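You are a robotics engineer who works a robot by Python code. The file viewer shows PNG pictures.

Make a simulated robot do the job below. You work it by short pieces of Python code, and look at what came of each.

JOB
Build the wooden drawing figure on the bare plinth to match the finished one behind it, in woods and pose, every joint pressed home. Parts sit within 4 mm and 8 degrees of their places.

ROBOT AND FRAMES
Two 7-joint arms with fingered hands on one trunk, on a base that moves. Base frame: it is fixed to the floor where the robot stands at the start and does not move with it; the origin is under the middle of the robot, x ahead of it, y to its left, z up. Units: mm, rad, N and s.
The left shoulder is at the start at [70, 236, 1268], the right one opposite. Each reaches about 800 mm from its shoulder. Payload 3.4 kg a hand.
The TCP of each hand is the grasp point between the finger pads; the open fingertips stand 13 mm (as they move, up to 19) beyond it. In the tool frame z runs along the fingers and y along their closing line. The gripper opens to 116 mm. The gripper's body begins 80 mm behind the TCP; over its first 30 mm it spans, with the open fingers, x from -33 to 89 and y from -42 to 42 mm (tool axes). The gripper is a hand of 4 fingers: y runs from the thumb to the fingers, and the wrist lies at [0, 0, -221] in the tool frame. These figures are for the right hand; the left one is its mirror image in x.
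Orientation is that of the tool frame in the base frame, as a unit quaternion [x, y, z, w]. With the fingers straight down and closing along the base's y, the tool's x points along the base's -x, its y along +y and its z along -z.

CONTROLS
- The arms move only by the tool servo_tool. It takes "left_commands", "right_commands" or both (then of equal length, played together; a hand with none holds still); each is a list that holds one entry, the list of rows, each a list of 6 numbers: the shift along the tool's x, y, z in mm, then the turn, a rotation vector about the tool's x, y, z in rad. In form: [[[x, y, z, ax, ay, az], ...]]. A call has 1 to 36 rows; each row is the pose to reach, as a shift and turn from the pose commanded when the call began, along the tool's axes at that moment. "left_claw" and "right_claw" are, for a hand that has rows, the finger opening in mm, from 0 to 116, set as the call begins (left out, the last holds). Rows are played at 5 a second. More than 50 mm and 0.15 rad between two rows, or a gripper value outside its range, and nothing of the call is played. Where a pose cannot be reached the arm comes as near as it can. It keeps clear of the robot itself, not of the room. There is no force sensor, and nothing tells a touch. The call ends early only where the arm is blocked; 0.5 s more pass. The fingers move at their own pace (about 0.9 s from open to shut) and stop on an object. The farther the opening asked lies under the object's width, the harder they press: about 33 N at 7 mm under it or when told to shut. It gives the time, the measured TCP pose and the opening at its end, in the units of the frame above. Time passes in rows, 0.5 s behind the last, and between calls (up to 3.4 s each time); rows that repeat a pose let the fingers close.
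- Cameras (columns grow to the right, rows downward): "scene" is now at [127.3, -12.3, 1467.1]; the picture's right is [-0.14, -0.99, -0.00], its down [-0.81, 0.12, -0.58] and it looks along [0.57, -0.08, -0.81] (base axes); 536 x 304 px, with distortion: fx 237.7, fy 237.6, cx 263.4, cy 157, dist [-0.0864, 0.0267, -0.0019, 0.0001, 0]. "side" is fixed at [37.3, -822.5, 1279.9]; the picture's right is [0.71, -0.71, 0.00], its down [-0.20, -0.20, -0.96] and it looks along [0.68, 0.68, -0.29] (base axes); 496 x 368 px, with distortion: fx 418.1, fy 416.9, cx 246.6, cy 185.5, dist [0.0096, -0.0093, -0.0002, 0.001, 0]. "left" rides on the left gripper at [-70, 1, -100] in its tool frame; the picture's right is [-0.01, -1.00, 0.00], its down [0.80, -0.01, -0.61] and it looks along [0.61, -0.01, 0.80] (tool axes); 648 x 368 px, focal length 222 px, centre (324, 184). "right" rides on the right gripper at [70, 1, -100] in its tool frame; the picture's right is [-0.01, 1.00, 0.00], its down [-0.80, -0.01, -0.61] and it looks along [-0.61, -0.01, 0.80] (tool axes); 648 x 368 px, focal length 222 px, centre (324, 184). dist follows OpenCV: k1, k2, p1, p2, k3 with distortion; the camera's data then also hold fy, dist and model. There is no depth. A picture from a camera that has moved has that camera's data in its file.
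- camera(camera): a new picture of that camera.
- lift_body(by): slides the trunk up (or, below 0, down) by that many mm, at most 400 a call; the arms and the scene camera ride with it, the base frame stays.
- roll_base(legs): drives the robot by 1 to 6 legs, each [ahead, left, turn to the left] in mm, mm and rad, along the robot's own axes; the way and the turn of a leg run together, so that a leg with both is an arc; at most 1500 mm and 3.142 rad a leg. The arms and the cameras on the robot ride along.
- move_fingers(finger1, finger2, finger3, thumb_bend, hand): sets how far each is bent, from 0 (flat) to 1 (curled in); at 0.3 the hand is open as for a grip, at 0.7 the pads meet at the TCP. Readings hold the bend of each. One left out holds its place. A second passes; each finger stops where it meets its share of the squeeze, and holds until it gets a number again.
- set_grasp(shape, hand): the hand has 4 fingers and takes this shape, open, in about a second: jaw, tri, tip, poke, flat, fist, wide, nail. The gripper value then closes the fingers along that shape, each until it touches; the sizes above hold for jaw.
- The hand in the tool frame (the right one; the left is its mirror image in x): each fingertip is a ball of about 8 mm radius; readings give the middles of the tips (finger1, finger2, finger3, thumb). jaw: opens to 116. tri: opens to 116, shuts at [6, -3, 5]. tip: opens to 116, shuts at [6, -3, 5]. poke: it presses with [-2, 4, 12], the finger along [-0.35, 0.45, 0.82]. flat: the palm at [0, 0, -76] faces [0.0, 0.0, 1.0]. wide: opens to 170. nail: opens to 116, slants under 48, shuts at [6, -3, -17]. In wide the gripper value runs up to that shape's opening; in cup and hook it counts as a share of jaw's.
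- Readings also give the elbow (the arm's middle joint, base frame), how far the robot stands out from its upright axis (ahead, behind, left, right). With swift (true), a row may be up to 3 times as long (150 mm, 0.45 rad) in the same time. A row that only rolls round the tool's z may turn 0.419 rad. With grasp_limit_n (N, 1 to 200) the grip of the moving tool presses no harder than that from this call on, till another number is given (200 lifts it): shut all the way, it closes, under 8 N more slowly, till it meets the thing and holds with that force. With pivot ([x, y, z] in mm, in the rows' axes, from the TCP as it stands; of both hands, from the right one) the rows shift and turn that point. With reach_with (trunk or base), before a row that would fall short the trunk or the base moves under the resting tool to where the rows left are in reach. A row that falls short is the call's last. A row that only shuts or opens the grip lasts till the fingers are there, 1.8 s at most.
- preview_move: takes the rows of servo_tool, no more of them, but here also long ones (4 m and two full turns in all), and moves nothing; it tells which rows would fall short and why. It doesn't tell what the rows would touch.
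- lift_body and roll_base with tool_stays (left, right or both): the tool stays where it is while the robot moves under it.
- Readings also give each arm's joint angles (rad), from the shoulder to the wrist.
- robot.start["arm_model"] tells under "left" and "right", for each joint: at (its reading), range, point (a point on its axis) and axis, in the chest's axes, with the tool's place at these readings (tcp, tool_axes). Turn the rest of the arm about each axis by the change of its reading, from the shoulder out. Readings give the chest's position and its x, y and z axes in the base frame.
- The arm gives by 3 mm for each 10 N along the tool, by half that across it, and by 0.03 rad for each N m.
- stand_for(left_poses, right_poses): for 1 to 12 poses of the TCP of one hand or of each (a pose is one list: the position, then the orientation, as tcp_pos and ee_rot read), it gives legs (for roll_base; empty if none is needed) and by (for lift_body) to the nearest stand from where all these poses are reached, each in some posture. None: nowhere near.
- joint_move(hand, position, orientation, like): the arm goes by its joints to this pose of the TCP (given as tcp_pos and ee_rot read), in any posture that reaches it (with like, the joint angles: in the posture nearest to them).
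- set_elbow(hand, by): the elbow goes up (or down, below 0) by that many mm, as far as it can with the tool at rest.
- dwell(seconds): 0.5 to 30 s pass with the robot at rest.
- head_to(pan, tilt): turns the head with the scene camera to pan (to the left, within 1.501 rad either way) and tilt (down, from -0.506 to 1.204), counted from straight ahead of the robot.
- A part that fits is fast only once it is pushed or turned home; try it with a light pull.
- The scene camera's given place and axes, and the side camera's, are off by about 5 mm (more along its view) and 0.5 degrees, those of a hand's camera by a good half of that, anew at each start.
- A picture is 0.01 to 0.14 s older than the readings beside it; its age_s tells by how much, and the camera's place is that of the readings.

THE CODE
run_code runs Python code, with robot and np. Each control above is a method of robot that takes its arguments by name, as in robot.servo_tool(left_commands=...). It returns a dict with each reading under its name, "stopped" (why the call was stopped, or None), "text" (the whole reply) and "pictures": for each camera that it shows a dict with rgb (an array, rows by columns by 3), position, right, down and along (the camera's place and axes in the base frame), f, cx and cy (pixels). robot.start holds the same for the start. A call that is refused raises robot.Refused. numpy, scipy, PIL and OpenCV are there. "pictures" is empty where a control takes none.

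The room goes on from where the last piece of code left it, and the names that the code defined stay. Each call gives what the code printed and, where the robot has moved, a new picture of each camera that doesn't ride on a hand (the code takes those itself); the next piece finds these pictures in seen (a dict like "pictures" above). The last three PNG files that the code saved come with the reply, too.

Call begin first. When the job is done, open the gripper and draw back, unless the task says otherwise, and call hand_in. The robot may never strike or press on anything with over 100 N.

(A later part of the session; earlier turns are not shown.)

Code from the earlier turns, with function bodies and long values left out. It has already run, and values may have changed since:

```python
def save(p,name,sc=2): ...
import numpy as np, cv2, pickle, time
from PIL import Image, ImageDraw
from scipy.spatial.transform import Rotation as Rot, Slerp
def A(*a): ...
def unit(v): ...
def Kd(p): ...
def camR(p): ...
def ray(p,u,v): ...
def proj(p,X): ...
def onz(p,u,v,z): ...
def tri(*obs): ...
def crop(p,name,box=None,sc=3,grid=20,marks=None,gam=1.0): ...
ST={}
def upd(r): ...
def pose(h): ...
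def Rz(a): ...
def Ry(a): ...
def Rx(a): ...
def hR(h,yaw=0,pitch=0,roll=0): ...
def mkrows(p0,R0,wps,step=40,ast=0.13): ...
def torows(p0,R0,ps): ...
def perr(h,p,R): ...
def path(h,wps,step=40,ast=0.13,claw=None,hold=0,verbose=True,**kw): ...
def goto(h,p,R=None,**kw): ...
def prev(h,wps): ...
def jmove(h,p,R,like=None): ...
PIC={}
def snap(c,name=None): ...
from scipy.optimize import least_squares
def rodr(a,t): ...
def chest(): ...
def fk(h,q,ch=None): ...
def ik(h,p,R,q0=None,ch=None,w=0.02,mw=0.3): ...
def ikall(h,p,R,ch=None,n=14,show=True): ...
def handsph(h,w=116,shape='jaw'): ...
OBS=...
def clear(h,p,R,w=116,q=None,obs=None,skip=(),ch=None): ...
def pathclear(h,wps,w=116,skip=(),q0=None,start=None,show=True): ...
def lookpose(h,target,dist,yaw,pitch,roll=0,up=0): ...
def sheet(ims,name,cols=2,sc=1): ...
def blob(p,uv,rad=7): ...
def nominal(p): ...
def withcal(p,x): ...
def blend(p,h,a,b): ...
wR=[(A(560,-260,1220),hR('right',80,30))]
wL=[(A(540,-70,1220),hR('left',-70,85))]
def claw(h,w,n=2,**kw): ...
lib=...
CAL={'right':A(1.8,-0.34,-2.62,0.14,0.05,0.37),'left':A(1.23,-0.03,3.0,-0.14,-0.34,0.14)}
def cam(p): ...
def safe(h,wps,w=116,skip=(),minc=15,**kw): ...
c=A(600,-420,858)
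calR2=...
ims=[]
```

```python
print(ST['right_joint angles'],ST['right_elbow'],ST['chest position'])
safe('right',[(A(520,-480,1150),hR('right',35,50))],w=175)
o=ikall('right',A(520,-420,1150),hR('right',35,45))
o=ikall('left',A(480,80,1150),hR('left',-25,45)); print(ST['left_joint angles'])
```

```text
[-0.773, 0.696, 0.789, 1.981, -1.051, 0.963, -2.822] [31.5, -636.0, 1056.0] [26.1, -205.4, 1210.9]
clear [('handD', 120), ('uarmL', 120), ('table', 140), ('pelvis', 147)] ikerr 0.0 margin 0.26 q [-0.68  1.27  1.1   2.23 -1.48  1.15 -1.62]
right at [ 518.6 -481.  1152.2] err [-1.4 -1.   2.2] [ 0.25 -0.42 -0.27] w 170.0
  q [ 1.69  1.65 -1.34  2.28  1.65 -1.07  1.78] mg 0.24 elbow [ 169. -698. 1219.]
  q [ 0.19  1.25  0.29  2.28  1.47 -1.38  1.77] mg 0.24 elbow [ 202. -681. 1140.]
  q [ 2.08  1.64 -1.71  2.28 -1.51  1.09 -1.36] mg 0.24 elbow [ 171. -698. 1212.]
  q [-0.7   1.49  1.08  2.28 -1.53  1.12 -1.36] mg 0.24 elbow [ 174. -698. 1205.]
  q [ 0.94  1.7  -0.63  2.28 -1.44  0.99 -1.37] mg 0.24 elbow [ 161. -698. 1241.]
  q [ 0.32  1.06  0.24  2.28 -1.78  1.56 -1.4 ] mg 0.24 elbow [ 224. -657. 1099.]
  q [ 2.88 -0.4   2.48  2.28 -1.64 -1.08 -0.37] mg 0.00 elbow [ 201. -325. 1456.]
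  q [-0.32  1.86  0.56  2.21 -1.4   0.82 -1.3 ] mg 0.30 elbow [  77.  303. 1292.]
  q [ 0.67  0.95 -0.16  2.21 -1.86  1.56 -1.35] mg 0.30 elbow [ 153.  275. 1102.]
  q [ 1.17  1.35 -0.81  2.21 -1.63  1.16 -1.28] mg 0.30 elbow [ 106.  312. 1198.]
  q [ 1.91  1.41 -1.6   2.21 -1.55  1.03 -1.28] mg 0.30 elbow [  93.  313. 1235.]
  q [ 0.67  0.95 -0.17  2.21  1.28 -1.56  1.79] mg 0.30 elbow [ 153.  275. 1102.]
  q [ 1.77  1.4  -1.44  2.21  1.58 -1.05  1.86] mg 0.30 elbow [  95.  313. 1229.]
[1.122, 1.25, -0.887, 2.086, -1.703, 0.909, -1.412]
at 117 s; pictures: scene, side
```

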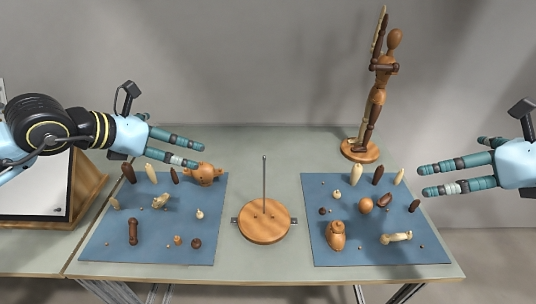

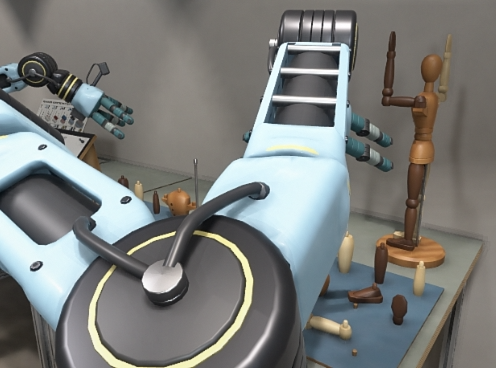

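```python
p,R=A(530,-400,1170),hR('right',35,45)
q,e,mg=ik('right',p,R,A(1.2,1.35,-0.9,2.25,-1.6,1.15,-1.35),w=0.3); print(q,e,mg)
jmove('right',p,R,like=q)
PL=A(552,-131,875)
ims=[]
for h,args in[('right',(240,50,60,0,10)),('right',(250,95,40,0,5))]:
    p,R=lookpose(h,PL,*args); print(p)
    if safe(h,[(p,R)],w=175,hold=2): n='pR%d'%len(ims); ims.append(snap(h,n)['rgb']); print(ST[h+'_joint angles'])
if ims: sheet(ims,'a.png',1,2)
```

```text
[ 1.25  1.52 -0.84  2.23 -1.52  1.15 -1.29] 0.01569028026563775 0.281374764549021
right at [ 531.6 -400.1 1171. ] err [ 1.6 -0.1  1. ] [0.06 0.12 0.07] q [0.813, 1.508, -0.405, 2.251, -1.555, 1.155, -1.279] elb [198.8, -692.1, 1219.5] None
[ 501.29 -189.88  966.57]
clear [('pelvis', 31), ('elbowD', 74), ('table', 92), ('rod', 96)] ikerr 0.0 margin 0.11 q [ 0.38  0.86 -0.84  2.24 -2.67  0.74 -1.12]
right at [ 499.7 -188.7  963.7] err [-1.59  1.18 -2.87] [-0.05  0.07 -0.29] w 170.0
[0.412, 0.878, -0.885, 2.25, -2.709, 0.738, -1.068]
[ 552.96 -153.41 1001.2 ]
clear [('rod', 33), ('pelvis', 48), ('elbowD', 83), ('table', 95)] ikerr 0.1 margin 0.37 q [ 1.04  0.53 -0.97  1.5  -1.58  1.3  -2.33]
right at [ 553.4 -155.9 1002.6] err [ 0.44 -2.49  1.4 ] [ 0.06 -0.14  0.12] w 170.0
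[1.11, 0.576, -1.07, 1.517, -1.513, 1.239, -2.327]
at 126 s; pictures: scene, side, a.png
```

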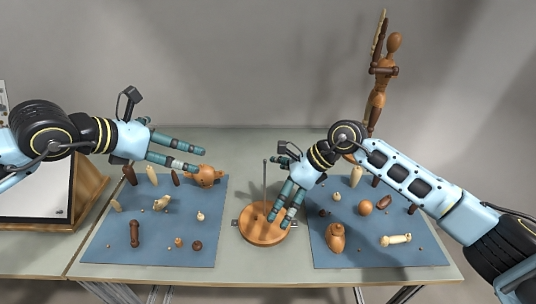

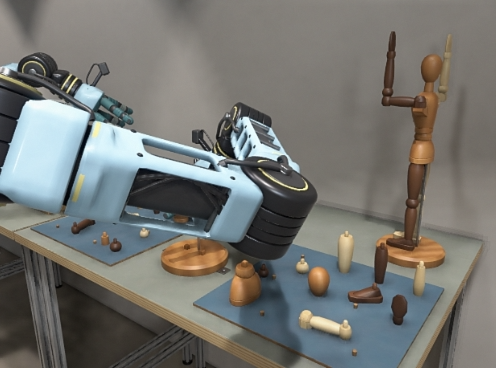

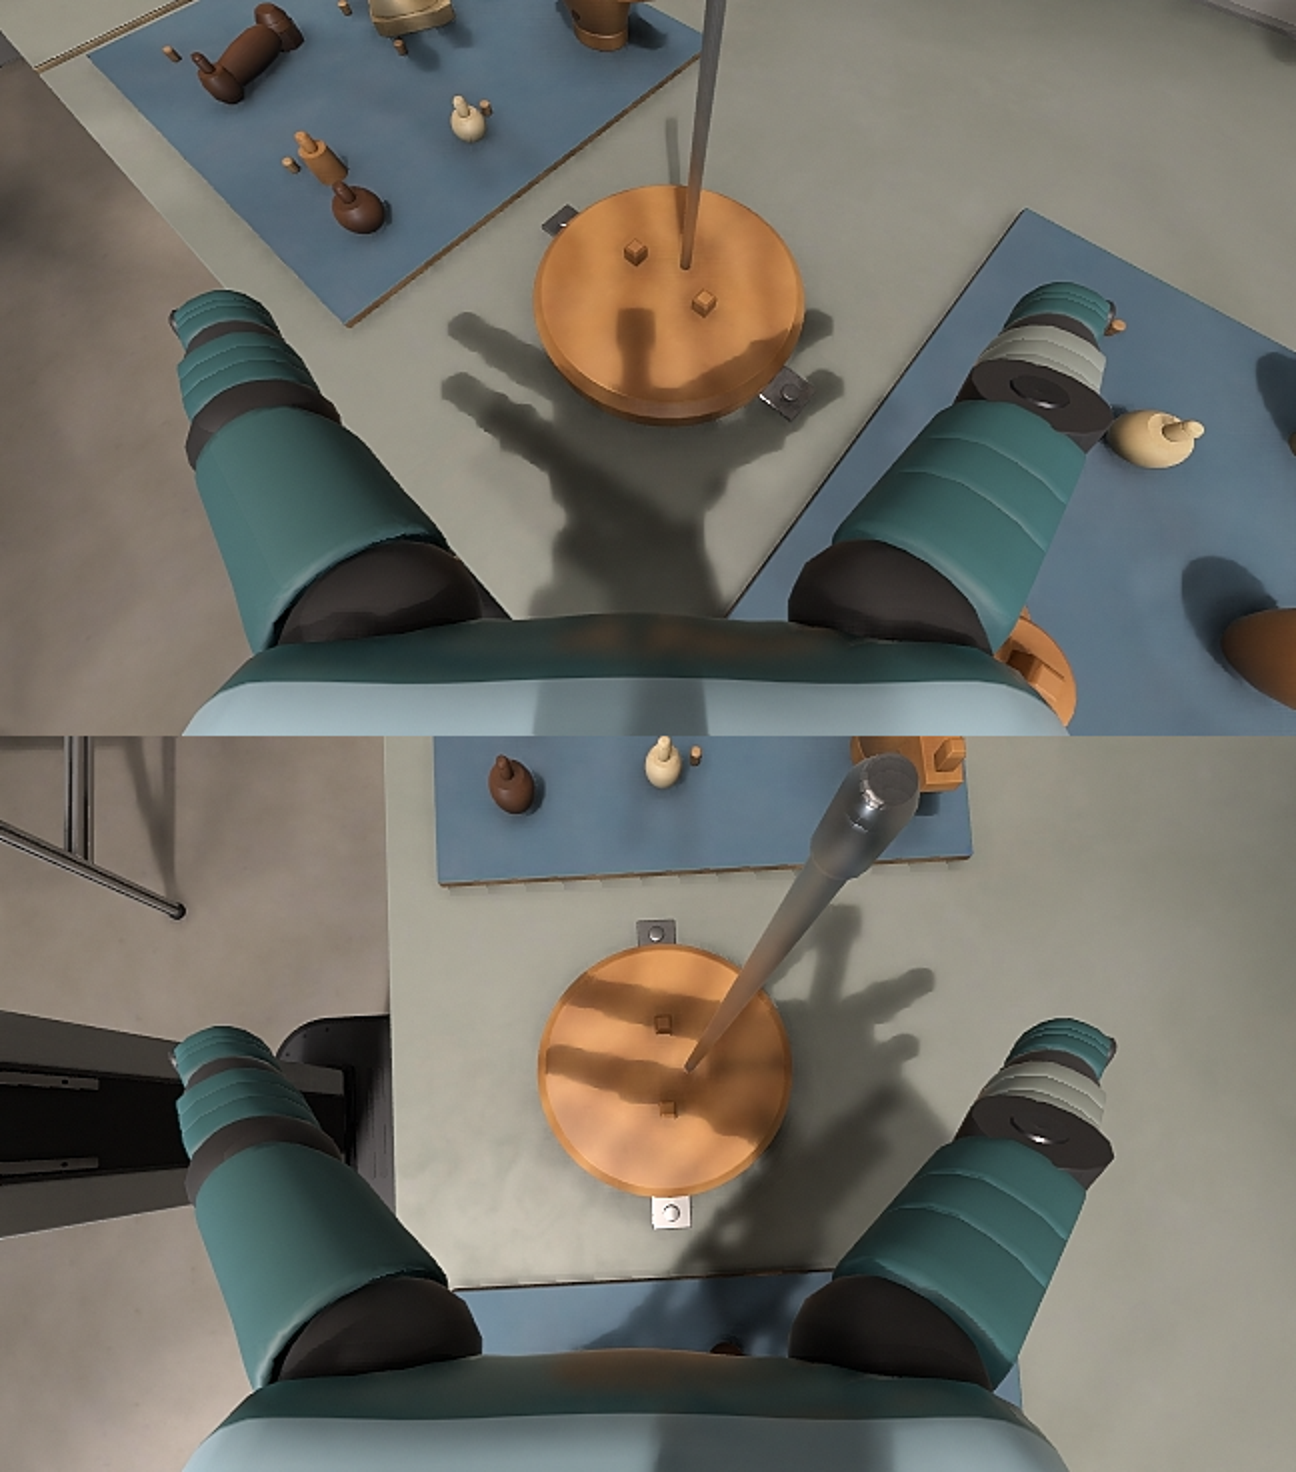

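```python
safe('right',[(A(540,-290,1040),hR('right',70,45))],w=175,hold=2); snap('right','pR2')
safe('right',[(A(560,-430,1080),hR('right',40,45))],w=175,hold=2); snap('right','pR3')
ims=[]
for h,tg,args in[('left',A(540,100,858),(330,-10,70,0,12)),('left',A(540,100,858),(330,-70,65,0,12)),('left',PL,(255,-35,58,0,10)),('left',PL,(255,-80,42,0,5)),('left',A(520,150,858),(290,-80,8,0,0))]:
    p,R=lookpose(h,tg,*args); print(p)
    if safe(h,[(p,R)],w=175,hold=2): n='pL%d'%len(ims); ims.append(snap(h,n)['rgb']); print(ST[h+'_joint angles'])
if ims: sheet(ims,'a.png',2,1.3)
```

```text
clear [('rod', 60), ('pelvis', 104), ('head', 121), ('elbowD', 125)] ikerr 0.0 margin 0.52 q [ 0.93  1.16 -0.91  2.   -1.48  0.99 -1.98]
right at [ 537.9 -290.  1040.5] err [-2.1  0.   0.5] [ 0.06 -0.07  0.15] w 170.0
clear [('pelvis', 107), ('head', 116), ('thighL', 124), ('kneeL', 148)] ikerr 0.0 margin 0.39 q [ 0.89  1.6  -0.84  2.12 -1.5   0.81 -1.61]
right at [ 563.7 -428.2 1080.2] err [3.7 1.8 0.2] [-0.34  0.21  0.03] w 170.0
[380.6  127.09 992.99]
clear [('uarmD', 83), ('kneeD', 115), ('table', 117), ('neck', 125)] ikerr 8.6 margin 0.00 q [ 1.95  2.26 -2.57  2.51 -2.86  0.2  -0.96]
left hand would fall short: row 1 (row 1: joint 4, 5 at its end (1 is at the shoulder); short by 84.0 mm and 0.157 rad; the last pose is in reach with the trunk moved by 50.0 mm; with reach_with the robot looks for a place from which the rows are in reach)
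[ 488.    239.96 1006.57]
clear [('easel', -2), ('thighD', 73), ('shinL', 76), ('handL', 78)] ikerr 15.6 margin 0.00 q [ 0.59  0.67  0.22  1.05 -1.56  1.91 -3.  ]
left hand would fall short: row 2 (row 2: joint 7 at its end (1 is at the shoulder); short by 14.0 mm and 0.052 rad; another posture of the arm reaches the last pose; with reach_with the robot looks for a place from which the rows are in reach)
[484.18 -84.73 982.13]
clear [('chest', 85), ('elbowL', 86), ('rod', 92), ('kneeD', 95)] ikerr 0.0 margin 0.23 q [ 0.64  0.97 -1.04  2.27 -2.61  0.74 -0.98]
left at [483.4 -83.8 981.3] err [-0.78  0.93 -0.83] [ 0.23 -0.04 -0.01] w 169.9
[0.653, 0.997, -1.065, 2.286, -2.632, 0.731, -0.953]
[ 546.22 -103.96 1005.28]
clear [('rod', 45), ('chest', 75), ('elbowL', 96), ('table', 110)] ikerr 0.1 margin 0.35 q [ 1.12  0.59 -1.08  1.49 -1.45  1.22 -2.38]
left at [ 546.5 -103.3 1006.4] err [0.28 0.66 1.12] [ 0.01  0.06 -0.12] w 169.9
[1.182, 0.632, -1.176, 1.513, -1.384, 1.162, -2.382]
[ 534.12   64.19 1001.88]
clear [('chest', 29), ('rod', 57), ('foreD', 96), ('neck', 103)] ikerr 0.0 margin 0.43 q [ 1.42  0.73 -1.35  1.44 -1.6   1.58 -2.41]
left at [ 533.5   65.8 1000. ] err [-0.62  1.61 -1.88] [-0.04 -0.2   0.02] w 169.9
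[1.422, 0.756, -1.354, 1.466, -1.587, 1.573, -2.405]
at 137 s; pictures: scene, side, a.png
```

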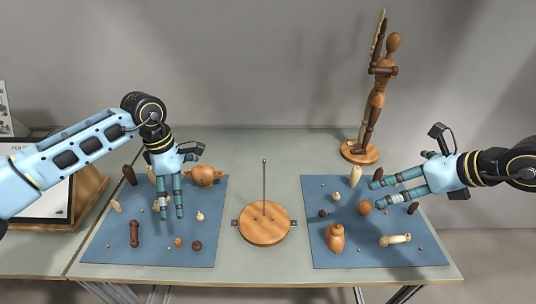

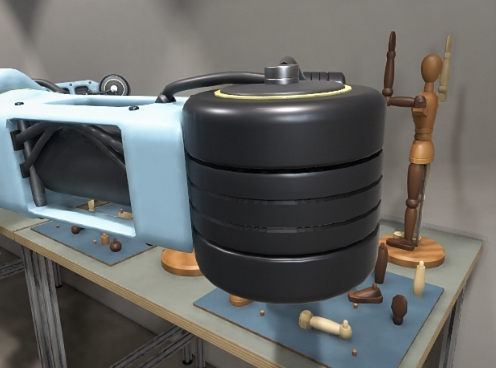

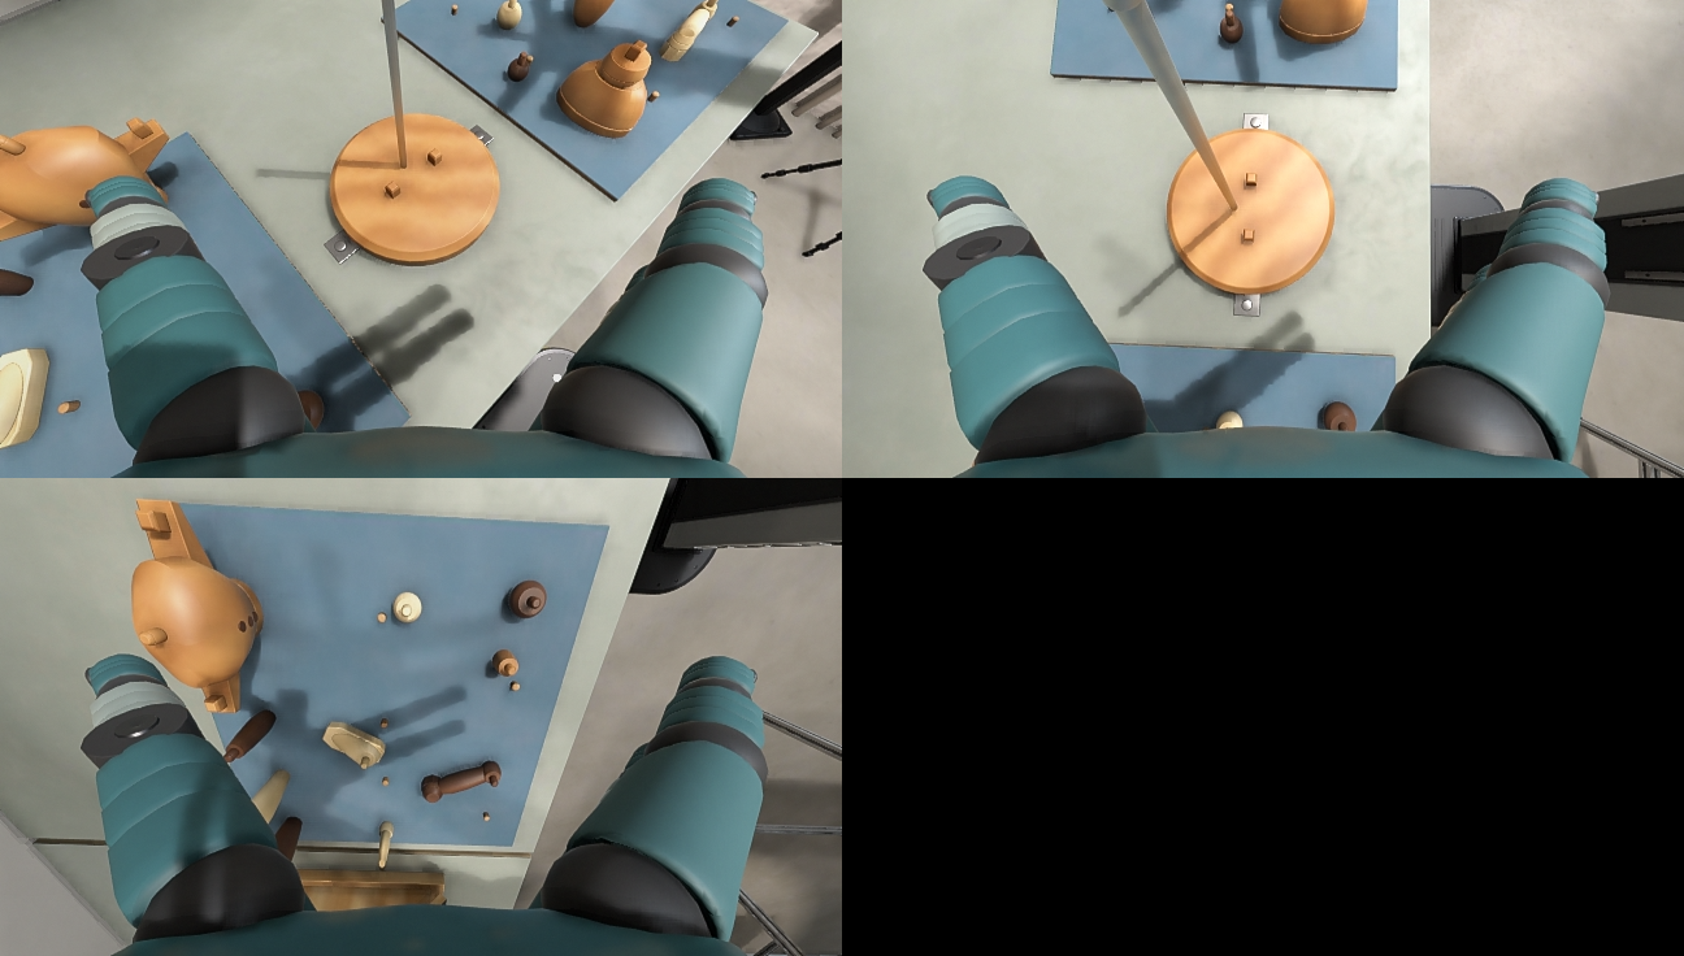

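```python
from scipy.ndimage import map_coordinates as mc
safe('left',[(A(520,90,1090),hR('left',-40,35))],w=175,hold=1)
PEGS=[A(x) for x in [[420.1,272.27,861],[545.44,236.89,861],[554.35,162.4,861],[565.97,63.47,861],[440.73,103.52,861],[732.52,-307.67,861],[619.77,-321.92,861],[642.09,-495.59,861],[507.83,-391.99,861],[529.42,-560.33,861]]]
names=[n for n,p in PIC.items() if 'tcp' in p and (n[:2] in('cL','cR','dR','pR','pL') or n in('L1','R1'))]
BASE={n:blend(PIC[n],cam(PIC[n])['hand'],.5,.5) for n in names}; HND={n:cam(PIC[n])['hand'] for n in names}
def corners(m):
    th,z=m[0],m[1]; R=Rz(th); out=[]
    for k in range(2):
        c=A(m[2+4*k],m[3+4*k],z);a,b=m[4+4*k],m[5+4*k]
        out.append([c+R@A(sx*a,sy*b,0) for sx,sy in[(-1,-1),(1,-1),(1,1),(-1,1)]])
    return out
c1=cam(PIC['L1']);c2=cam(PIC['R1'])
a=[onz(c1,*uv,856) for uv in[(419,45),(229,279)]];b=[onz(c2,*uv,856) for uv in[(413,31),(244,244)]]
m0=[7.6,856]
for x,y in(a,b):
    d=Rz(-7.6)@(x-y); m0+=[*((x+y)/2)[:2],abs(d[0])/2,abs(d[1])/2]
m0=A(m0);print(m0)
def pproj(c,X):
    Y=(np.atleast_2d(X)-c['position'])@camR(c); return np.c_[c['f']*Y[:,0]/Y[:,2]+c['cx'],c['f']*Y[:,1]/Y[:,2]+c['cy']],Y[:,2]
def findedges(c,m,sr=5):
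    im=c['rgb'].astype(float); out=[]
    for k,C in enumerate(corners(m)):
        for e in range(4):
            a,b=C[e],C[(e+1)%4]; cen=np.mean(C,0)
            for t in np.linspace(.03,.97,16):
                X=a+(b-a)*t; uv,d=pproj(c,[X,X+(b-a)*.01,X+(cen-X)*.02])
                if d.min()<50 or not(8<uv[0,0]<640 and 8<uv[0,1]<360): continue
                tg=unit(uv[1]-uv[0]);n=A(-tg[1],tg[0]); n*=np.sign(n@(uv[0]-uv[2]))
                s=np.arange(-sr,sr+.01,.25); col=np.zeros((len(s),3))
                for o in(-2,-1,0,1,2):
                    P=uv[0]+s[:,None]*n+o*tg; col+=np.array([mc(im[...,i],[P[:,1],P[:,0]],order=1) for i in range(3)]).T/5
                bl=col[:,2]-col[:,0]; i0=col[:4].mean(0);o0=col[-4:].mean(0)
                if not(i0[2]>i0[1]+10 and i0[2]>i0[0]+28 and o0[2]<o0[0]+5): continue
                bi=bl[:4].mean();bo=bl[-4:].mean(); f=np.clip((bl-bo)/(bi-bo),0,1); i=np.argmax(f<.5)
                if i<4 or i>len(s)-4: continue
                s0=s[i-1]+.25*(f[i-1]-.5)/(f[i-1]-f[i]); out.append((k,e,*(uv[0]+s0*n)))
    return np.array(out)
def viewcam(n,xh,xv):
    q=withcal(BASE[n],xh); C=Rot.from_rotvec(np.radians(xv[3:])).as_matrix()@camR(q); q['position']=q['position']+xv[:3]; q['right'],q['down'],q['along']=C.T; return q
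x=np.r_[CAL['left'],CAL['right'],m0,np.concatenate(PEGS),np.zeros(6*len(names))]
def unpack(x): return {'left':x[:6],'right':x[6:12]},x[12:22],x[22:52].reshape(-1,3),x[52:].reshape(-1,6)
from scipy.sparse import lil_matrix
for it in range(2):
    H,m,PG,V=unpack(x); E={};B={}
    for i,n in enumerate(names):
        c=viewcam(n,H[HND[n]],V[i]); E[n]=findedges(c,m); B[n]=[]
        uv,d=pproj(c,PG)
        for j in range(10):
            if d[j]>50:
                b=blob(c,uv[j])
                if b and np.hypot(b[0]-uv[j,0],b[1]-uv[j,1])<(4,1.5)[it]: B[n].append((j,b[0],b[1]))
        B[n]=np.array(B[n])
    def f(x):
        H,m,PG,V=unpack(x); C=np.array(corners(m)); r=[x[:3]/3,x[3:6]/.35,x[6:9]/3,x[9:12]/.35,(V/A(.55,.55,.55,.06,.06,.06)).ravel()]
        for i,n in enumerate(names):
            c=viewcam(n,H[HND[n]],V[i])
            if len(B[n]): r.append(((pproj(c,PG[B[n][:,0].astype(int)])[0]-B[n][:,1:])/.25).ravel())
            if len(E[n]):
                k=E[n][:,0].astype(int);e=E[n][:,1].astype(int);Rc=camR(c)
                N=np.cross((C[k,e]-c['position'])@Rc,(C[k,(e+1)%4]-c['position'])@Rc)
                d=np.c_[E[n][:,2]-c['cx'],E[n][:,3]-c['cy'],np.full(len(k),c['f'])]
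                r.append((N*d).sum(1)/np.hypot(N[:,0],N[:,1])/.5)
        return np.concatenate(r)
    s=least_squares(f,x,loss='soft_l1',max_nfev=12); x=s.x
    H,m,PG,V=unpack(x); sg=np.sqrt(np.diag(np.linalg.inv(s.jac.T@s.jac)))
    print(H,sg[:12],'\n',m,'\n',PG,'\nview sd',V.std(0),'res',np.std(s.fun),len(s.fun))
print(np.c_[np.arange(len(names)),V]);print(names)
```

```text
clear [('chest', 51), ('foreD', 101), ('neck', 115), ('kneeD', 118)] ikerr 0.0 margin 0.50 q [ 1.36  1.19 -1.17  1.87 -1.48  1.19 -1.75]
left at [ 519.4   88.8 1091.1] err [-0.6 -1.2  1.1] [-0.18  0.01  0.08] w 169.9
[   7.6   856.    556.43  170.69  168.63  177.75  635.38 -429.59  166.34  178.03]
{'left': array([-0.18, -0.14,  6.39, -0.13, -0.22,  0.27]), 'right': array([ 2.13, -0.85, -1.71,  0.07,  0.05,  0.1 ])} [0.44 0.4  0.65 0.04 0.04 0.05 0.37 0.33 0.64 0.04 0.03 0.05] 
 [   7.6   856.41  555.36  171.43  166.98  177.02  635.34 -428.18  166.96  177.  ] 
 [[ 418.48  271.82  860.97]
 [ 544.05  237.88  861.2 ]
 [ 553.96  163.74  861.26]
 [ 566.89   64.42  861.26]
 [ 440.93  103.13  861.01]
 [ 732.5  -306.87  861.3 ]
 [ 618.67 -321.83  861.25]
 [ 641.9  -495.33  861.09]
 [ 507.09 -392.24  861.37]
 [ 529.52 -560.76  861.22]] 
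view sd [0.37 0.37 0.36 0.03 0.02 0.03] res 0.3895163851190721 1421
{'left': array([-0.12,  0.19,  6.94, -0.11, -0.2 ,  0.21]), 'right': array([ 1.98, -1.04, -1.36,  0.06,  0.03,  0.06])} [0.41 0.39 0.59 0.04 0.03 0.05 0.36 0.31 0.6  0.04 0.03 0.04] 
 [   7.64  856.14  555.    171.42  166.9   176.95  635.37 -427.71  166.93  176.95] 
 [[ 418.    271.64  860.68]
 [ 543.6   238.03  860.92]
 [ 553.59  163.74  860.97]
 [ 566.84   64.45  860.92]
 [ 440.67  103.07  860.81]
 [ 732.41 -306.43  861.08]
 [ 618.63 -321.47  861.07]
 [ 641.95 -494.86  860.92]
 [ 507.14 -391.92  861.21]
 [ 529.69 -560.34  861.  ]] 
view sd [0.34 0.33 0.36 0.02 0.03 0.03] res 0.35674909548831885 1432
[[ 0.   -0.5   0.22  0.32  0.01  0.02 -0.01]
 [ 1.   -0.04  0.18 -0.05  0.03  0.01 -0.05]
 [ 2.    0.03  0.28 -0.13  0.04  0.01  0.02]
 [ 3.   -0.12  0.36  0.38  0.02 -0.01 -0.05]
 [ 4.    0.86 -0.19  0.08  0.   -0.04 -0.03]
 [ 5.   -0.54 -0.13  0.08 -0.02  0.02 -0.04]
 [ 6.    0.52 -0.3  -0.77 -0.03 -0.07  0.01]
 [ 7.   -0.09 -0.17  0.16 -0.    0.03  0.06]
 [ 8.   -0.1   0.1  -0.07  0.01  0.01  0.01]
 [ 9.   -0.06 -0.1   0.08 -0.01 -0.01  0.03]
 [10.    0.2  -0.03  0.02  0.01 -0.02  0.01]
 [11.   -0.13 -0.27 -0.21 -0.05  0.01 -0.06]
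 [12.   -0.28 -0.31 -0.18 -0.03  0.03 -0.  ]
 [13.   -0.17 -0.8   0.34 -0.03  0.05  0.01]
 [14.    0.23  0.49 -0.7   0.02  0.   -0.02]
 [15.    0.31  0.53  0.79  0.01 -0.02  0.01]
 [16.   -0.25  0.08 -0.01 -0.    0.02 -0.  ]
 [17.   -0.23  0.24  0.34  0.02 -0.01  0.05]
 [18.    0.1  -0.53  0.02 -0.01 -0.    0.03]
 [19.    0.3   0.13 -0.39  0.   -0.03  0.01]
 [20.   -0.65 -0.44  0.58 -0.07 -0.   -0.02]
 [21.    0.3  -0.22 -0.42 -0.02 -0.03  0.01]
 [22.   -0.06 -0.01  0.05  0.02 -0.    0.05]
 [23.    0.41  0.25 -0.54  0.03 -0.04  0.03]
 [24.    0.12  0.45  0.05 -0.01 -0.01 -0.06]]
['L1', 'R1', 'cR0', 'cR1', 'cR2', 'cR3', 'cR4', 'cR5', 'cR6', 'cL0', 'cL1', 'cL2', 'cL3', 'cL4', 'cL5', 'cL6', 'dR0', 'dR3', 'pR0', 'pR1', 'pR2', 'pR3', 'pL0', 'pL1', 'pL2']
at 139 s; pictures: scene, side
```

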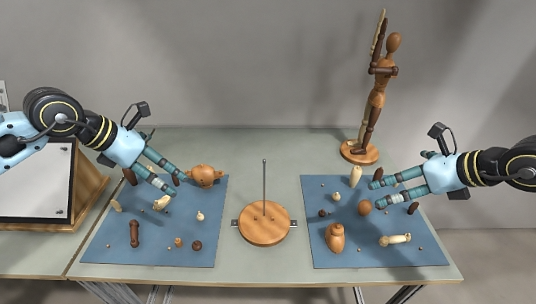

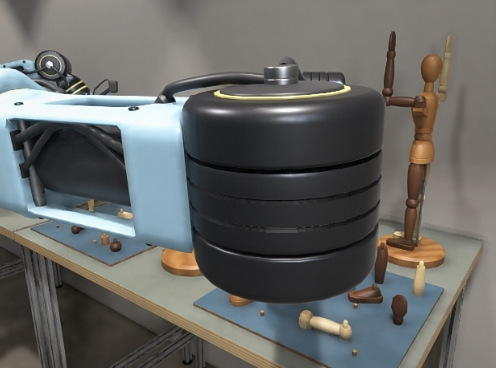

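```python
CAL['left']=H['left'].copy();CAL['right']=H['right'].copy(); MAT=m.copy(); PEGS=PG.copy(); ZM=856.1; TH=7.64; ZT=851
CAM={n:viewcam(n,H[HND[n]],V[i]) for i,n in enumerate(names)}
for n in PIC:
    if n not in CAM and 'tcp' in PIC[n]: CAM[n]=cam(PIC[n])
def rect(c,o,e1,e2,r1,r2,s=6,grid=10,gam=0.8,lab=''):
    a=np.arange(r1[0],r1[1],1/s);b=np.arange(r2[1],r2[0],-1/s)
    P=A(o)+a[None,:,None]*A(e1)+b[:,None,None]*A(e2)
    uv=pproj(c,P.reshape(-1,3))[0].reshape(len(b),len(a),2).astype(np.float32)
    im=cv2.remap(c['rgb'],uv[...,0],uv[...,1],cv2.INTER_CUBIC); im=(255*(im/255.)**gam).astype(np.uint8)
    I=Image.fromarray(im);d=ImageDraw.Draw(I,'RGBA')
    if grid:
        for g in np.arange(np.ceil(r1[0]/grid)*grid,r1[1],grid):
            x=(g-r1[0])*s; d.line([x,0,x,I.height],fill=(255,255,0,110 if g==0 else 45)); d.text((x+1,0),'%d'%g,fill='yellow')
        for g in np.arange(np.ceil(r2[0]/grid)*grid,r2[1],grid):
            y=(r2[1]-g)*s; d.line([0,y,I.width,y],fill=(255,255,0,110 if g==0 else 45)); d.text((0,y-10),'%d'%g,fill='yellow')
    d.text((22,12),lab,fill='white')
    return np.array(I)
def sideview(c,o,r1,r2,**kw):
    d=A(o)-c['position'];d[2]=0;d=unit(d); return rect(c,o,A(d[1],-d[0],0),A(0,0,1),r1,r2,**kw)
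def topview(c,o,r,yaw=0,**kw): return rect(c,o,Rz(yaw)@A(0,-1,0),Rz(yaw)@A(1,0,0),(-r,r),(-r,r),**kw)
def row(ims,name,sc=1):
    h=max(i.shape[0] for i in ims); S=np.concatenate([np.pad(i,((0,h-i.shape[0]),(0,4),(0,0))) for i in ims],1)
    if name: Image.fromarray(S).save(name)
    return S
def col(ims,name):
    w=max(i.shape[1] for i in ims); S=np.concatenate([np.pad(i,((0,4),(0,w-i.shape[1]),(0,0))) for i in ims],0); Image.fromarray(S).save(name)
MO=A(930,-457,851)
e=Rz(TH)
row([rect(CAM['M2'],MO,e@A(-1,0,0),A(0,0,1),(-140,90),(0,500),s=3,lab='M2'),rect(CAM['M3'],MO,e@A(-1,0,0),A(0,0,1),(-140,90),(0,500),s=3,lab='M3')],'a.png')
row([sideview(CAM['dR3'],A(*OBS[k][:2],ZM),(-25,25),(-10,120),lab=k) for k in['thighL','shinD','foreL','handD','head','kneeL']],'b.png')
```

```text
at 139 s; pictures: a.png, b.png
```

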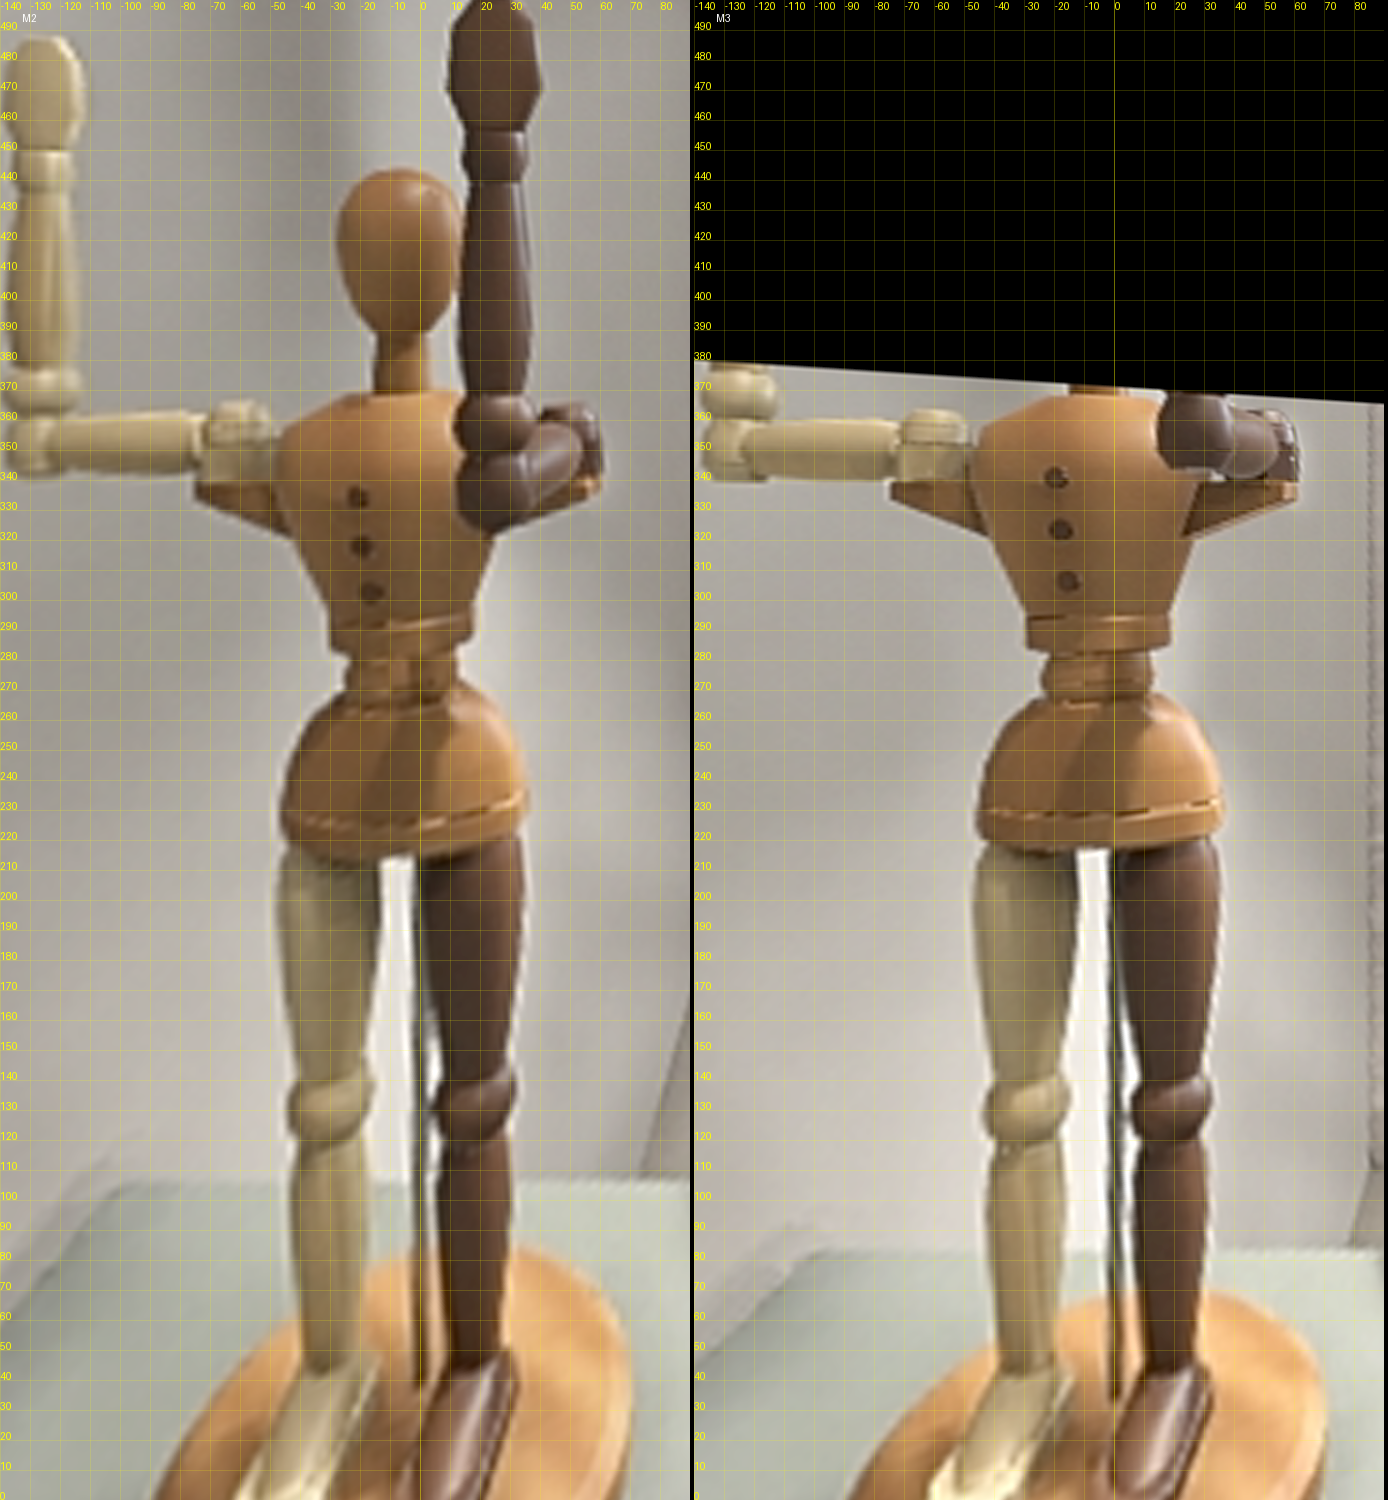

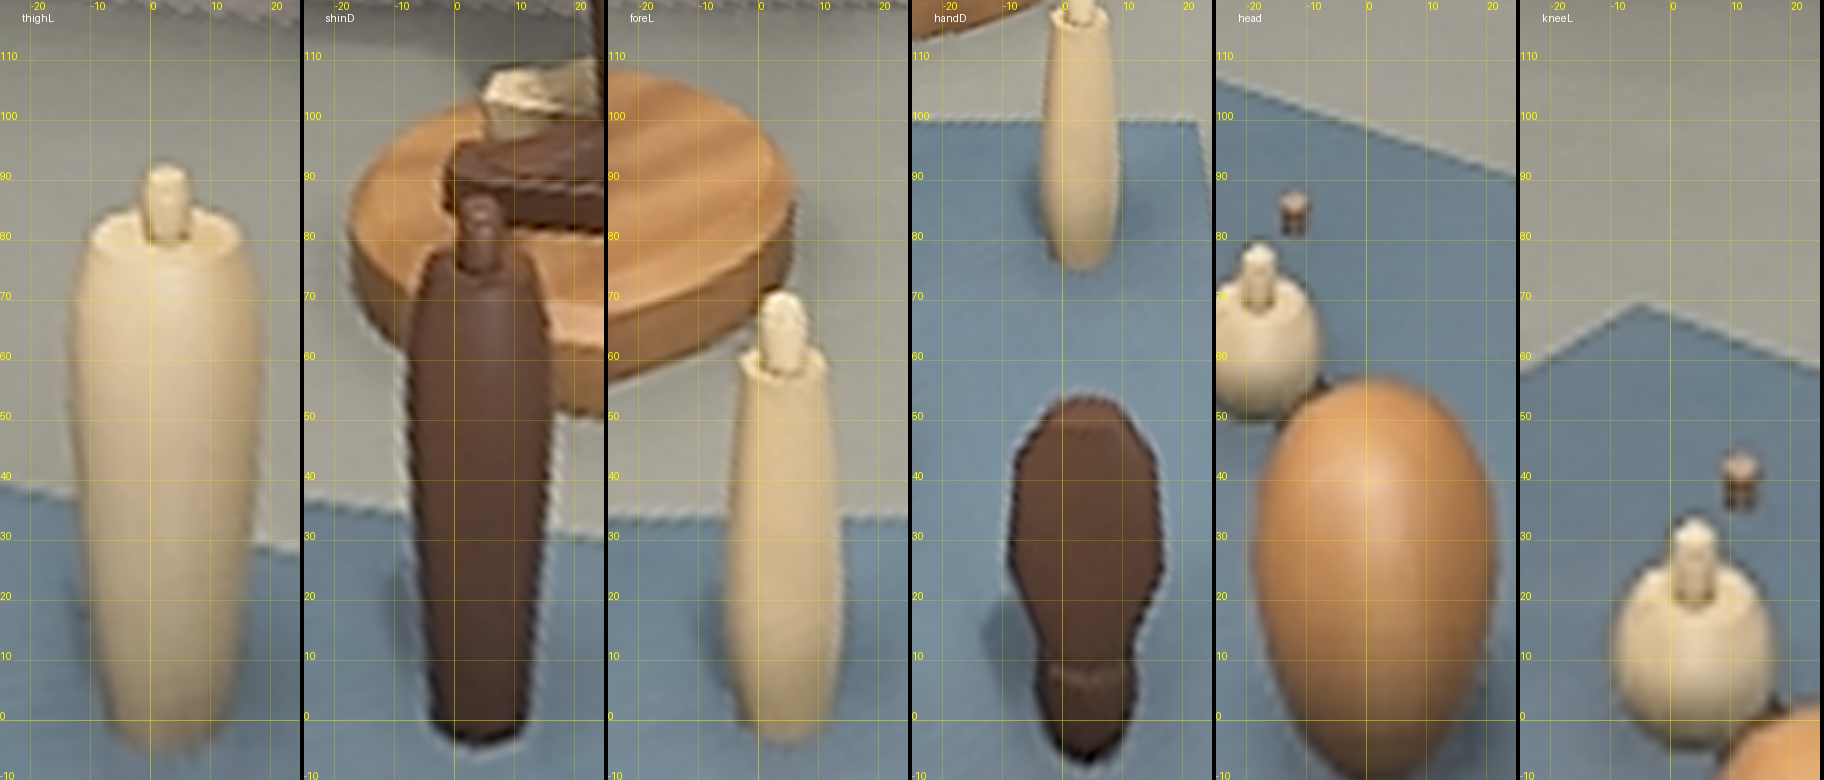

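```python
lib=r'''
ANG=np.linspace(0,2*np.pi,48,endpoint=False)
def rings(prof,ell=1.0):
    prof=np.asarray(prof,float)
    return np.stack([prof[:,1,None]*np.cos(ANG)*ell,prof[:,1,None]*np.sin(ANG),prof[:,0,None]+0*ANG],-1)
def densify(prof,d=2.0):
    prof=np.asarray(prof,float);out=[prof[0]];idx=[0.]
    for i in range(len(prof)-1):
        n=max(1,int(np.ceil(np.linalg.norm(prof[i+1]-prof[i])/d)))
        for k in range(1,n+1): out.append(prof[i]+(prof[i+1]-prof[i])*k/n); idx.append(i+k/n)
    return np.array(out),np.array(idx)
from scipy.spatial import cKDTree
def silh(c,prof,p,R,step=1.5,S=6):
    """contour points (px), outward normals, profile index, angle"""
    pr,idx=densify(prof,1.0); G=rings(pr); uv=pproj(c,G.reshape(-1,3)@R.T+p)[0]; o=np.floor(uv.min(0))-3; sz=((uv.max(0)-o+3)*S).astype(int)
    if sz.max()>4000: return None
    U=((uv-o)*S).reshape(len(pr),-1,2); M=np.zeros((sz[1],sz[0]),np.uint8)
    for i in range(len(pr)-1):
        cv2.fillConvexPoly(M,cv2.convexHull(np.round(np.r_[U[i],U[i+1]]*16).astype(np.int32)),1,shift=4)
    ct=max(cv2.findContours(M,cv2.RETR_EXTERNAL,cv2.CHAIN_APPROX_NONE)[0],key=len)[:,0].astype(float)
    k=S; t=np.roll(ct,-k,0)-np.roll(ct,k,0); n=np.c_[-t[:,1],t[:,0]]; n/=np.linalg.norm(n,axis=1)[:,None]+1e-9
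    if ((ct-ct.mean(0))*n).sum()<0:n=-n
    sel=np.arange(0,len(ct),int(step*S)); P=ct[sel]/S+o; n=n[sel]
    tr=cKDTree(uv); _,js=tr.query(P,k=12); j=js[np.arange(len(P)),np.argmax(((uv[js]-P[:,None])*n[:,None]).sum(-1)-0.1*np.linalg.norm(uv[js]-P[:,None],axis=-1),1)]
    return uv[j],n,idx[j//len(ANG)],ANG[j%len(ANG)]
def mpts(prof,ix,an):
    prof=np.asarray(prof,float);k=np.arange(len(prof)); z=np.interp(ix,k,prof[:,0]);r=np.interp(ix,k,prof[:,1]); return np.c_[r*np.cos(an),r*np.sin(an),z]
def search(c,P,n,sr,thr=7):
    if '_f' not in c: c['_f']=cv2.GaussianBlur(c['rgb'].astype(np.float32),(0,0),0.5)
    im=c['_f']; s=np.arange(-sr-2.5,sr+2.51,.25); tg=np.c_[-n[:,1],n[:,0]]; colr=0
    for o in(-.7,0,.7):
        Q=(P[:,None]+s[None,:,None]*n[:,None]+o*tg[:,None]).astype(np.float32); colr=colr+cv2.remap(im,Q[...,0],Q[...,1],cv2.INTER_LINEAR)/3
    g=np.linalg.norm(colr[:,4:]-colr[:,:-4],axis=-1); sg=s[2:-2]
    wd=(colr[...,0]-colr[...,2])/(colr[...,0]+colr[...,2]+20)
    L=len(s); ii=np.arange(2,L-2); inn=wd[:,np.clip(ii-7,0,L-1)]; out=wd[:,np.clip(ii+7,0,L-1)]
    sc=g*(inn>0.03)*np.where(inn-out>0.04,1,0.35)*np.exp(-(sg/(sr*1.1))**2/2)*(np.abs(sg)<=sr)
    pk=np.zeros_like(g,bool); pk[:,1:-1]=(g[:,1:-1]>=g[:,2:])&(g[:,1:-1]>=g[:,:-2]); sc=sc*pk
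    i=np.argmax(sc,1);a=np.arange(len(P)); ok=(sc[a,i]>thr)&(P[:,0]>4)&(P[:,0]<im.shape[1]-5)&(P[:,1]>4)&(P[:,1]<im.shape[0]-5)
    i=np.clip(i,1,len(sg)-2); den=g[a,i-1]-2*g[a,i]+g[a,i+1]; s0=sg[i]+np.clip(.125*(g[a,i-1]-g[a,i+1])/np.where(den==0,1,den),-.2,.2)
    oc=colr[a,np.clip(i+2+8,0,L-1)]
    teal=(oc[:,1]>oc[:,0]*1.35+3)&(np.abs(oc[:,1]-oc[:,2])<0.14*oc[:,1]+2)
    return P+s0[:,None]*n,ok&~teal
def tiltR(t,R0=np.eye(3)): return Rot.from_rotvec(np.radians([t[0],t[1],0])).as_matrix()@R0
def fitrev(cams,prof,p,R=None,sp=(5,5,.3),st=0.01,freeprof=False,srs=(4,2.5,1.5,1.5),zr=None,verbose=True):
    R=np.eye(3) if R is None else R; prof0=np.array(prof,float); p0=A(p); x=np.zeros(5+(prof0.size if freeprof else 0))
    def un(x): return p0+x[:3],tiltR(x[3:5],R),(prof0+x[5:].reshape(-1,2) if freeprof else prof0)
    for sr in srs:
        pp,RR,pf=un(x); D=[]
        for c in cams:
            if pproj(c,pp)[1][0]<30: continue
            o=silh(c,pf,pp,RR)
            if o is None: continue
            P,n,ix,an=o; E,ok=search(c,P,n,sr)
            if zr is not None: z=mpts(pf,ix,an)[:,2]; ok&=(z>=zr[0])&(z<=zr[1])
            if ok.sum()>5: D.append((c,E[ok],n[ok],ix[ok],an[ok]))
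        def f(x):
            pp,RR,pf=un(x); r=[x[:3]/A(sp),x[3:5]/st]
            if freeprof: d=x[5:].reshape(-1,2); r+=[d[:,1]/1.,d[:,0]/1.5,[d[0,0]/.01],np.diff(d[:,0])/.4,np.diff(d[:,1])/.4]
            for c,E,n,ix,an in D: r.append(((pproj(c,mpts(pf,ix,an)@RR.T+pp)[0]-E)*n).sum(1)/.5)
            return np.concatenate(r)
        s=least_squares(f,x,loss='cauchy',max_nfev=20); x=s.x
    pp,RR,pf=un(x); N=sum(len(d[1]) for d in D)
    if verbose: print('fit',pp,'tilt',np.degrees(np.arcsin(RR[:2,2])),'n',[len(d[1]) for d in D],'med %.2f'%(np.median(np.abs(s.fun[-N:]))*.5), 'sd',np.sqrt(np.diag(np.linalg.inv(s.jac.T@s.jac)))[:5]*2)
    return pp,RR,pf
def over(c,items,cen=None,half=45,s=5,gam=0.8,lab='',pts=(),lines=()):
    """crop round the point cen with silhouettes (prof,p,R)"""
    if cen is None: cen=items[0][1]+items[0][2]@A(0,0,np.max(np.array(items[0][0])[:,0])/2)
    u,v=pproj(c,cen)[0][0]; hw,hh=(half,half) if np.isscalar(half) else half; u0,v0=int(u-hw),int(v-hh)
    M=np.float32([[s,0,(-u0+.5)*s-.5],[0,s,(-v0+.5)*s-.5]]); im=cv2.warpAffine(c['rgb'],M,(int(2*hw*s),int(2*hh*s)),flags=cv2.INTER_CUBIC); im=(255*(im/255.)**gam).astype(np.uint8)
    T=lambda P:(np.atleast_2d(P)-(u0,v0)+.5)*s-.5
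    cols=[(0,255,0),(255,0,255),(0,255,255),(255,0,0)]
    for k,(pf,p,R) in enumerate(items):
        o=silh(c,pf,A(p),R,step=2)
        if o is not None:
            for q in T(o[0]): cv2.circle(im,tuple(np.round(q).astype(int)),1,cols[k%4],-1)
    for X in pts: cv2.drawMarker(im,tuple(np.round(T(pproj(c,X)[0])[0]).astype(int)),(255,0,0),cv2.MARKER_CROSS,9,1)
    for L in lines: cv2.polylines(im,[np.round(T(pproj(c,L)[0])*16).astype(np.int32)],False,(0,255,0),1,cv2.LINE_AA,4)
    I=Image.fromarray(im);d=ImageDraw.Draw(I)
    for g in range((u0//10+1)*10,u0+int(2*hw),10): xx=(g-u0+.5)*s; d.line([xx,0,xx,6],fill='yellow'); d.text((xx+2,2),str(g),fill='yellow')
    for g in range((v0//10+1)*10,v0+int(2*hh),10): yy=(g-v0+.5)*s; d.line([0,yy,6,yy],fill='yellow'); d.text((7,yy-5),str(g),fill='yellow')
    d.text((35,14),lab,fill='white'); return np.array(I)
def peg(H): return [(H,4),(H+7,4),(H+10,2.7)]
def ball(r,H,n=7): return [(z,np.sqrt(r*r-(z-H/2)**2)) for z in np.linspace(0,H,n)]
'''
open('lib6.py','w').write(lib); exec(lib)
PROF={'thigh':[(0,10),(10,11.8),(30,13.8),(50,15.5),(65,16),(74,15),(81,12.5)]+peg(81),
'shin':[(0,8.2),(20,10),(40,11.7),(55,12.3),(68,11.3),(76,8.8)]+peg(76),
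'fore':[(0,8),(10,9.8),(20,10),(40,8.8),(60,7)]+peg(60),
'knee':ball(13,20.5)+peg(20.5),'elbow':ball(10.5,16)+peg(16),'neck':[(0,8),(11,8),(22,8)]+peg(22),
'head':[(0,8),(5,12),(12,16),(22,19.3),(32,20),(40,18.5),(46,15),(51,9),(53,2)]}
I3=np.eye(3)
camsR=[CAM[n] for n in['R1','cR0','cR1','cR2','cR3','cR4','cR5','cR6','dR0','dR3','pR2','pR3']]
camsL=[CAM[n] for n in['L1','cL0','cL1','cL2','cL3','cL4','cL5','cL6','pL2','pR0']]
POS={};PF={};ims=[]
for k in['thighL','shinD','foreL','kneeL','elbowD','head','thighD','shinL','foreD','kneeD','elbowL','neck']:
    cs=camsR if OBS[k][1]<-200 else camsL; t=k.rstrip('LD'); print(k,end=' ')
    p,R,_=fitrev(cs,PROF[t],A(*OBS[k][:2],ZM),srs=(6,4,2),verbose=False)
    p,R,pf=fitrev(cs,PROF[t],p,sp=(3,3,.02),freeprof=True,srs=(2,1.5)); POS[k]=p;PF[k]=pf; print(pf.T)
    ims.append(over(cs[1] if cs is camsR else cs[7],[(pf,p,R)],half=(30,45),s=4.5,lab=k))
col([row(ims[:6],None),row(ims[6:],None)],'a.png')
```

```text
thighL fit [ 745.71 -405.34  855.53] tilt [-0.  0.] n [61, 95, 92, 98, 15, 38, 101, 39, 82, 92, 41, 69] med 0.18 sd [0.17 0.07 0.04 0.02 0.02]
[[ 0.    9.94 29.86 49.73 64.51 73.32 80.99 81.12 88.25 91.32]
 [ 9.3  11.35 14.33 16.01 16.31 15.25 11.95  3.55  3.59  2.51]]
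shinD fit [ 755.78 -479.49  856.15] tilt [0. 0.] n [57, 88, 94, 91, 46, 54, 26, 41, 84, 121, 62] med 0.09 sd [0.15 0.07 0.04 0.02 0.02]
[[ 0.   19.9  39.76 54.61 67.44 75.44 75.58 82.64 85.4 ]
 [ 8.08  9.95 11.86 12.47 11.48  9.17  4.23  4.07  2.79]]
foreL fit [ 765.95 -553.82  856.03] tilt [0. 0.] n [46, 69, 74, 38, 104, 8, 15, 18, 69, 99, 59] med 0.15 sd [0.16 0.13 0.04 0.02 0.02]
[[ 0.   10.02 19.98 39.94 58.34 58.5  65.59 68.67]
 [ 7.69  9.48 10.06  9.03  6.86  3.9   3.93  2.57]]
kneeL fit [ 680.65 -345.15  857.56] tilt [-0. -0.] n [30, 37, 39, 43, 53, 47, 41, 45, 41, 34, 40, 33] med 0.19 sd [0.19 0.15 0.04 0.02 0.02]
[[ 0.    3.36  6.55  9.99 13.35 16.95 20.53 20.4  27.24 30.13]
 [ 8.22 11.46 13.03 13.32 12.74 11.1   8.17  3.95  3.64  2.3 ]]
elbowD fit [ 611.94 -298.43  856.6 ] tilt [-0.  0.] n [25, 35, 34, 36, 39, 35, 35, 37, 37, 30, 32, 27] med 0.10 sd [0.12 0.15 0.04 0.02 0.02]
[[-0.    2.6   5.33  8.03 10.74 13.42 16.06 16.04 23.01 25.94]
 [ 7.55  9.76 10.73 10.99 10.6   9.54  7.15  4.26  4.22  2.94]]
head fit [ 632.04 -420.57  858.43] tilt [ 0. -0.] n [48, 67, 69, 67, 73, 72, 68, 74, 61, 65, 9, 54] med 0.16 sd [0.11 0.08 0.04 0.02 0.02]
[[-0.    4.95 11.94 21.92 31.07 39.02 45.71 50.73 52.74]
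 [10.84 14.27 17.11 19.53 20.27 18.92 15.49  9.39  2.34]]
thighD fit [647.61 327.64 854.96] tilt [ 0. -0.] n [70, 110, 109, 111, 38, 125, 14, 33, 39] med 0.13 sd [0.15 0.17 0.04 0.02 0.02]
[[ 0.    9.95 29.96 49.93 64.91 73.84 81.18 81.24 88.33 91.24]
 [ 9.16 11.53 14.03 15.77 16.1  15.33 11.86  4.24  4.52  3.09]]
shinL fit [657.39 253.2  856.4 ] tilt [-0.  0.] n [55, 86, 94, 94, 88, 91, 23, 56, 49] med 0.15 sd [0.17 0.12 0.04 0.02 0.02]
[[-0.   19.83 39.64 54.46 67.23 75.35 75.4  82.42 85.48]
 [ 8.28 10.07 12.1  12.66 11.63  9.35  4.06  3.78  2.59]]
foreD fit [667.55 179.05 854.43] tilt [-0.  0.] n [41, 65, 74, 75, 55, 40, 24, 73, 66] med 0.16 sd [0.19 0.08 0.04 0.02 0.02]
[[ 0.    9.89 19.81 39.75 59.61 59.77 66.92 69.87]
 [ 6.95  9.17  9.67  8.84  6.88  3.97  4.07  2.88]]
kneeD fit [457.64  30.76 855.71] tilt [0. 0.] n [34, 43, 45, 45, 47, 43, 39, 45, 55, 49] med 0.16 sd [0.11 0.14 0.04 0.02 0.02]
[[-0.    3.72  7.19 10.56 13.93 17.42 21.04 20.84 27.69 30.46]
 [ 8.58 11.33 13.02 13.53 13.09 11.6   8.83  4.35  4.18  2.41]]
elbowL fit [547.29  52.42 857.54] tilt [ 0. -0.] n [24, 32, 34, 34, 31, 33, 33, 31, 41, 38] med 0.23 sd [0.14 0.18 0.04 0.02 0.02]
[[ 0.    2.81  5.63  8.24 10.8  13.5  16.23 16.14 23.08 25.92]
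 [ 6.19  8.54  9.68 10.56  9.86  8.84  6.71  3.81  3.72  2.29]]
neck fit [458.    82.7  854.05] tilt [-0. -0.] n [25, 32, 35, 36, 35, 32, 32, 30, 37, 46] med 0.17 sd [0.12 0.15 0.04 0.02 0.02]
[[ 0.   11.11 22.28 22.26 29.27 32.31]
 [ 8.8   8.89  7.92  3.97  4.01  2.78]]
at 139 s; pictures: a.png
```

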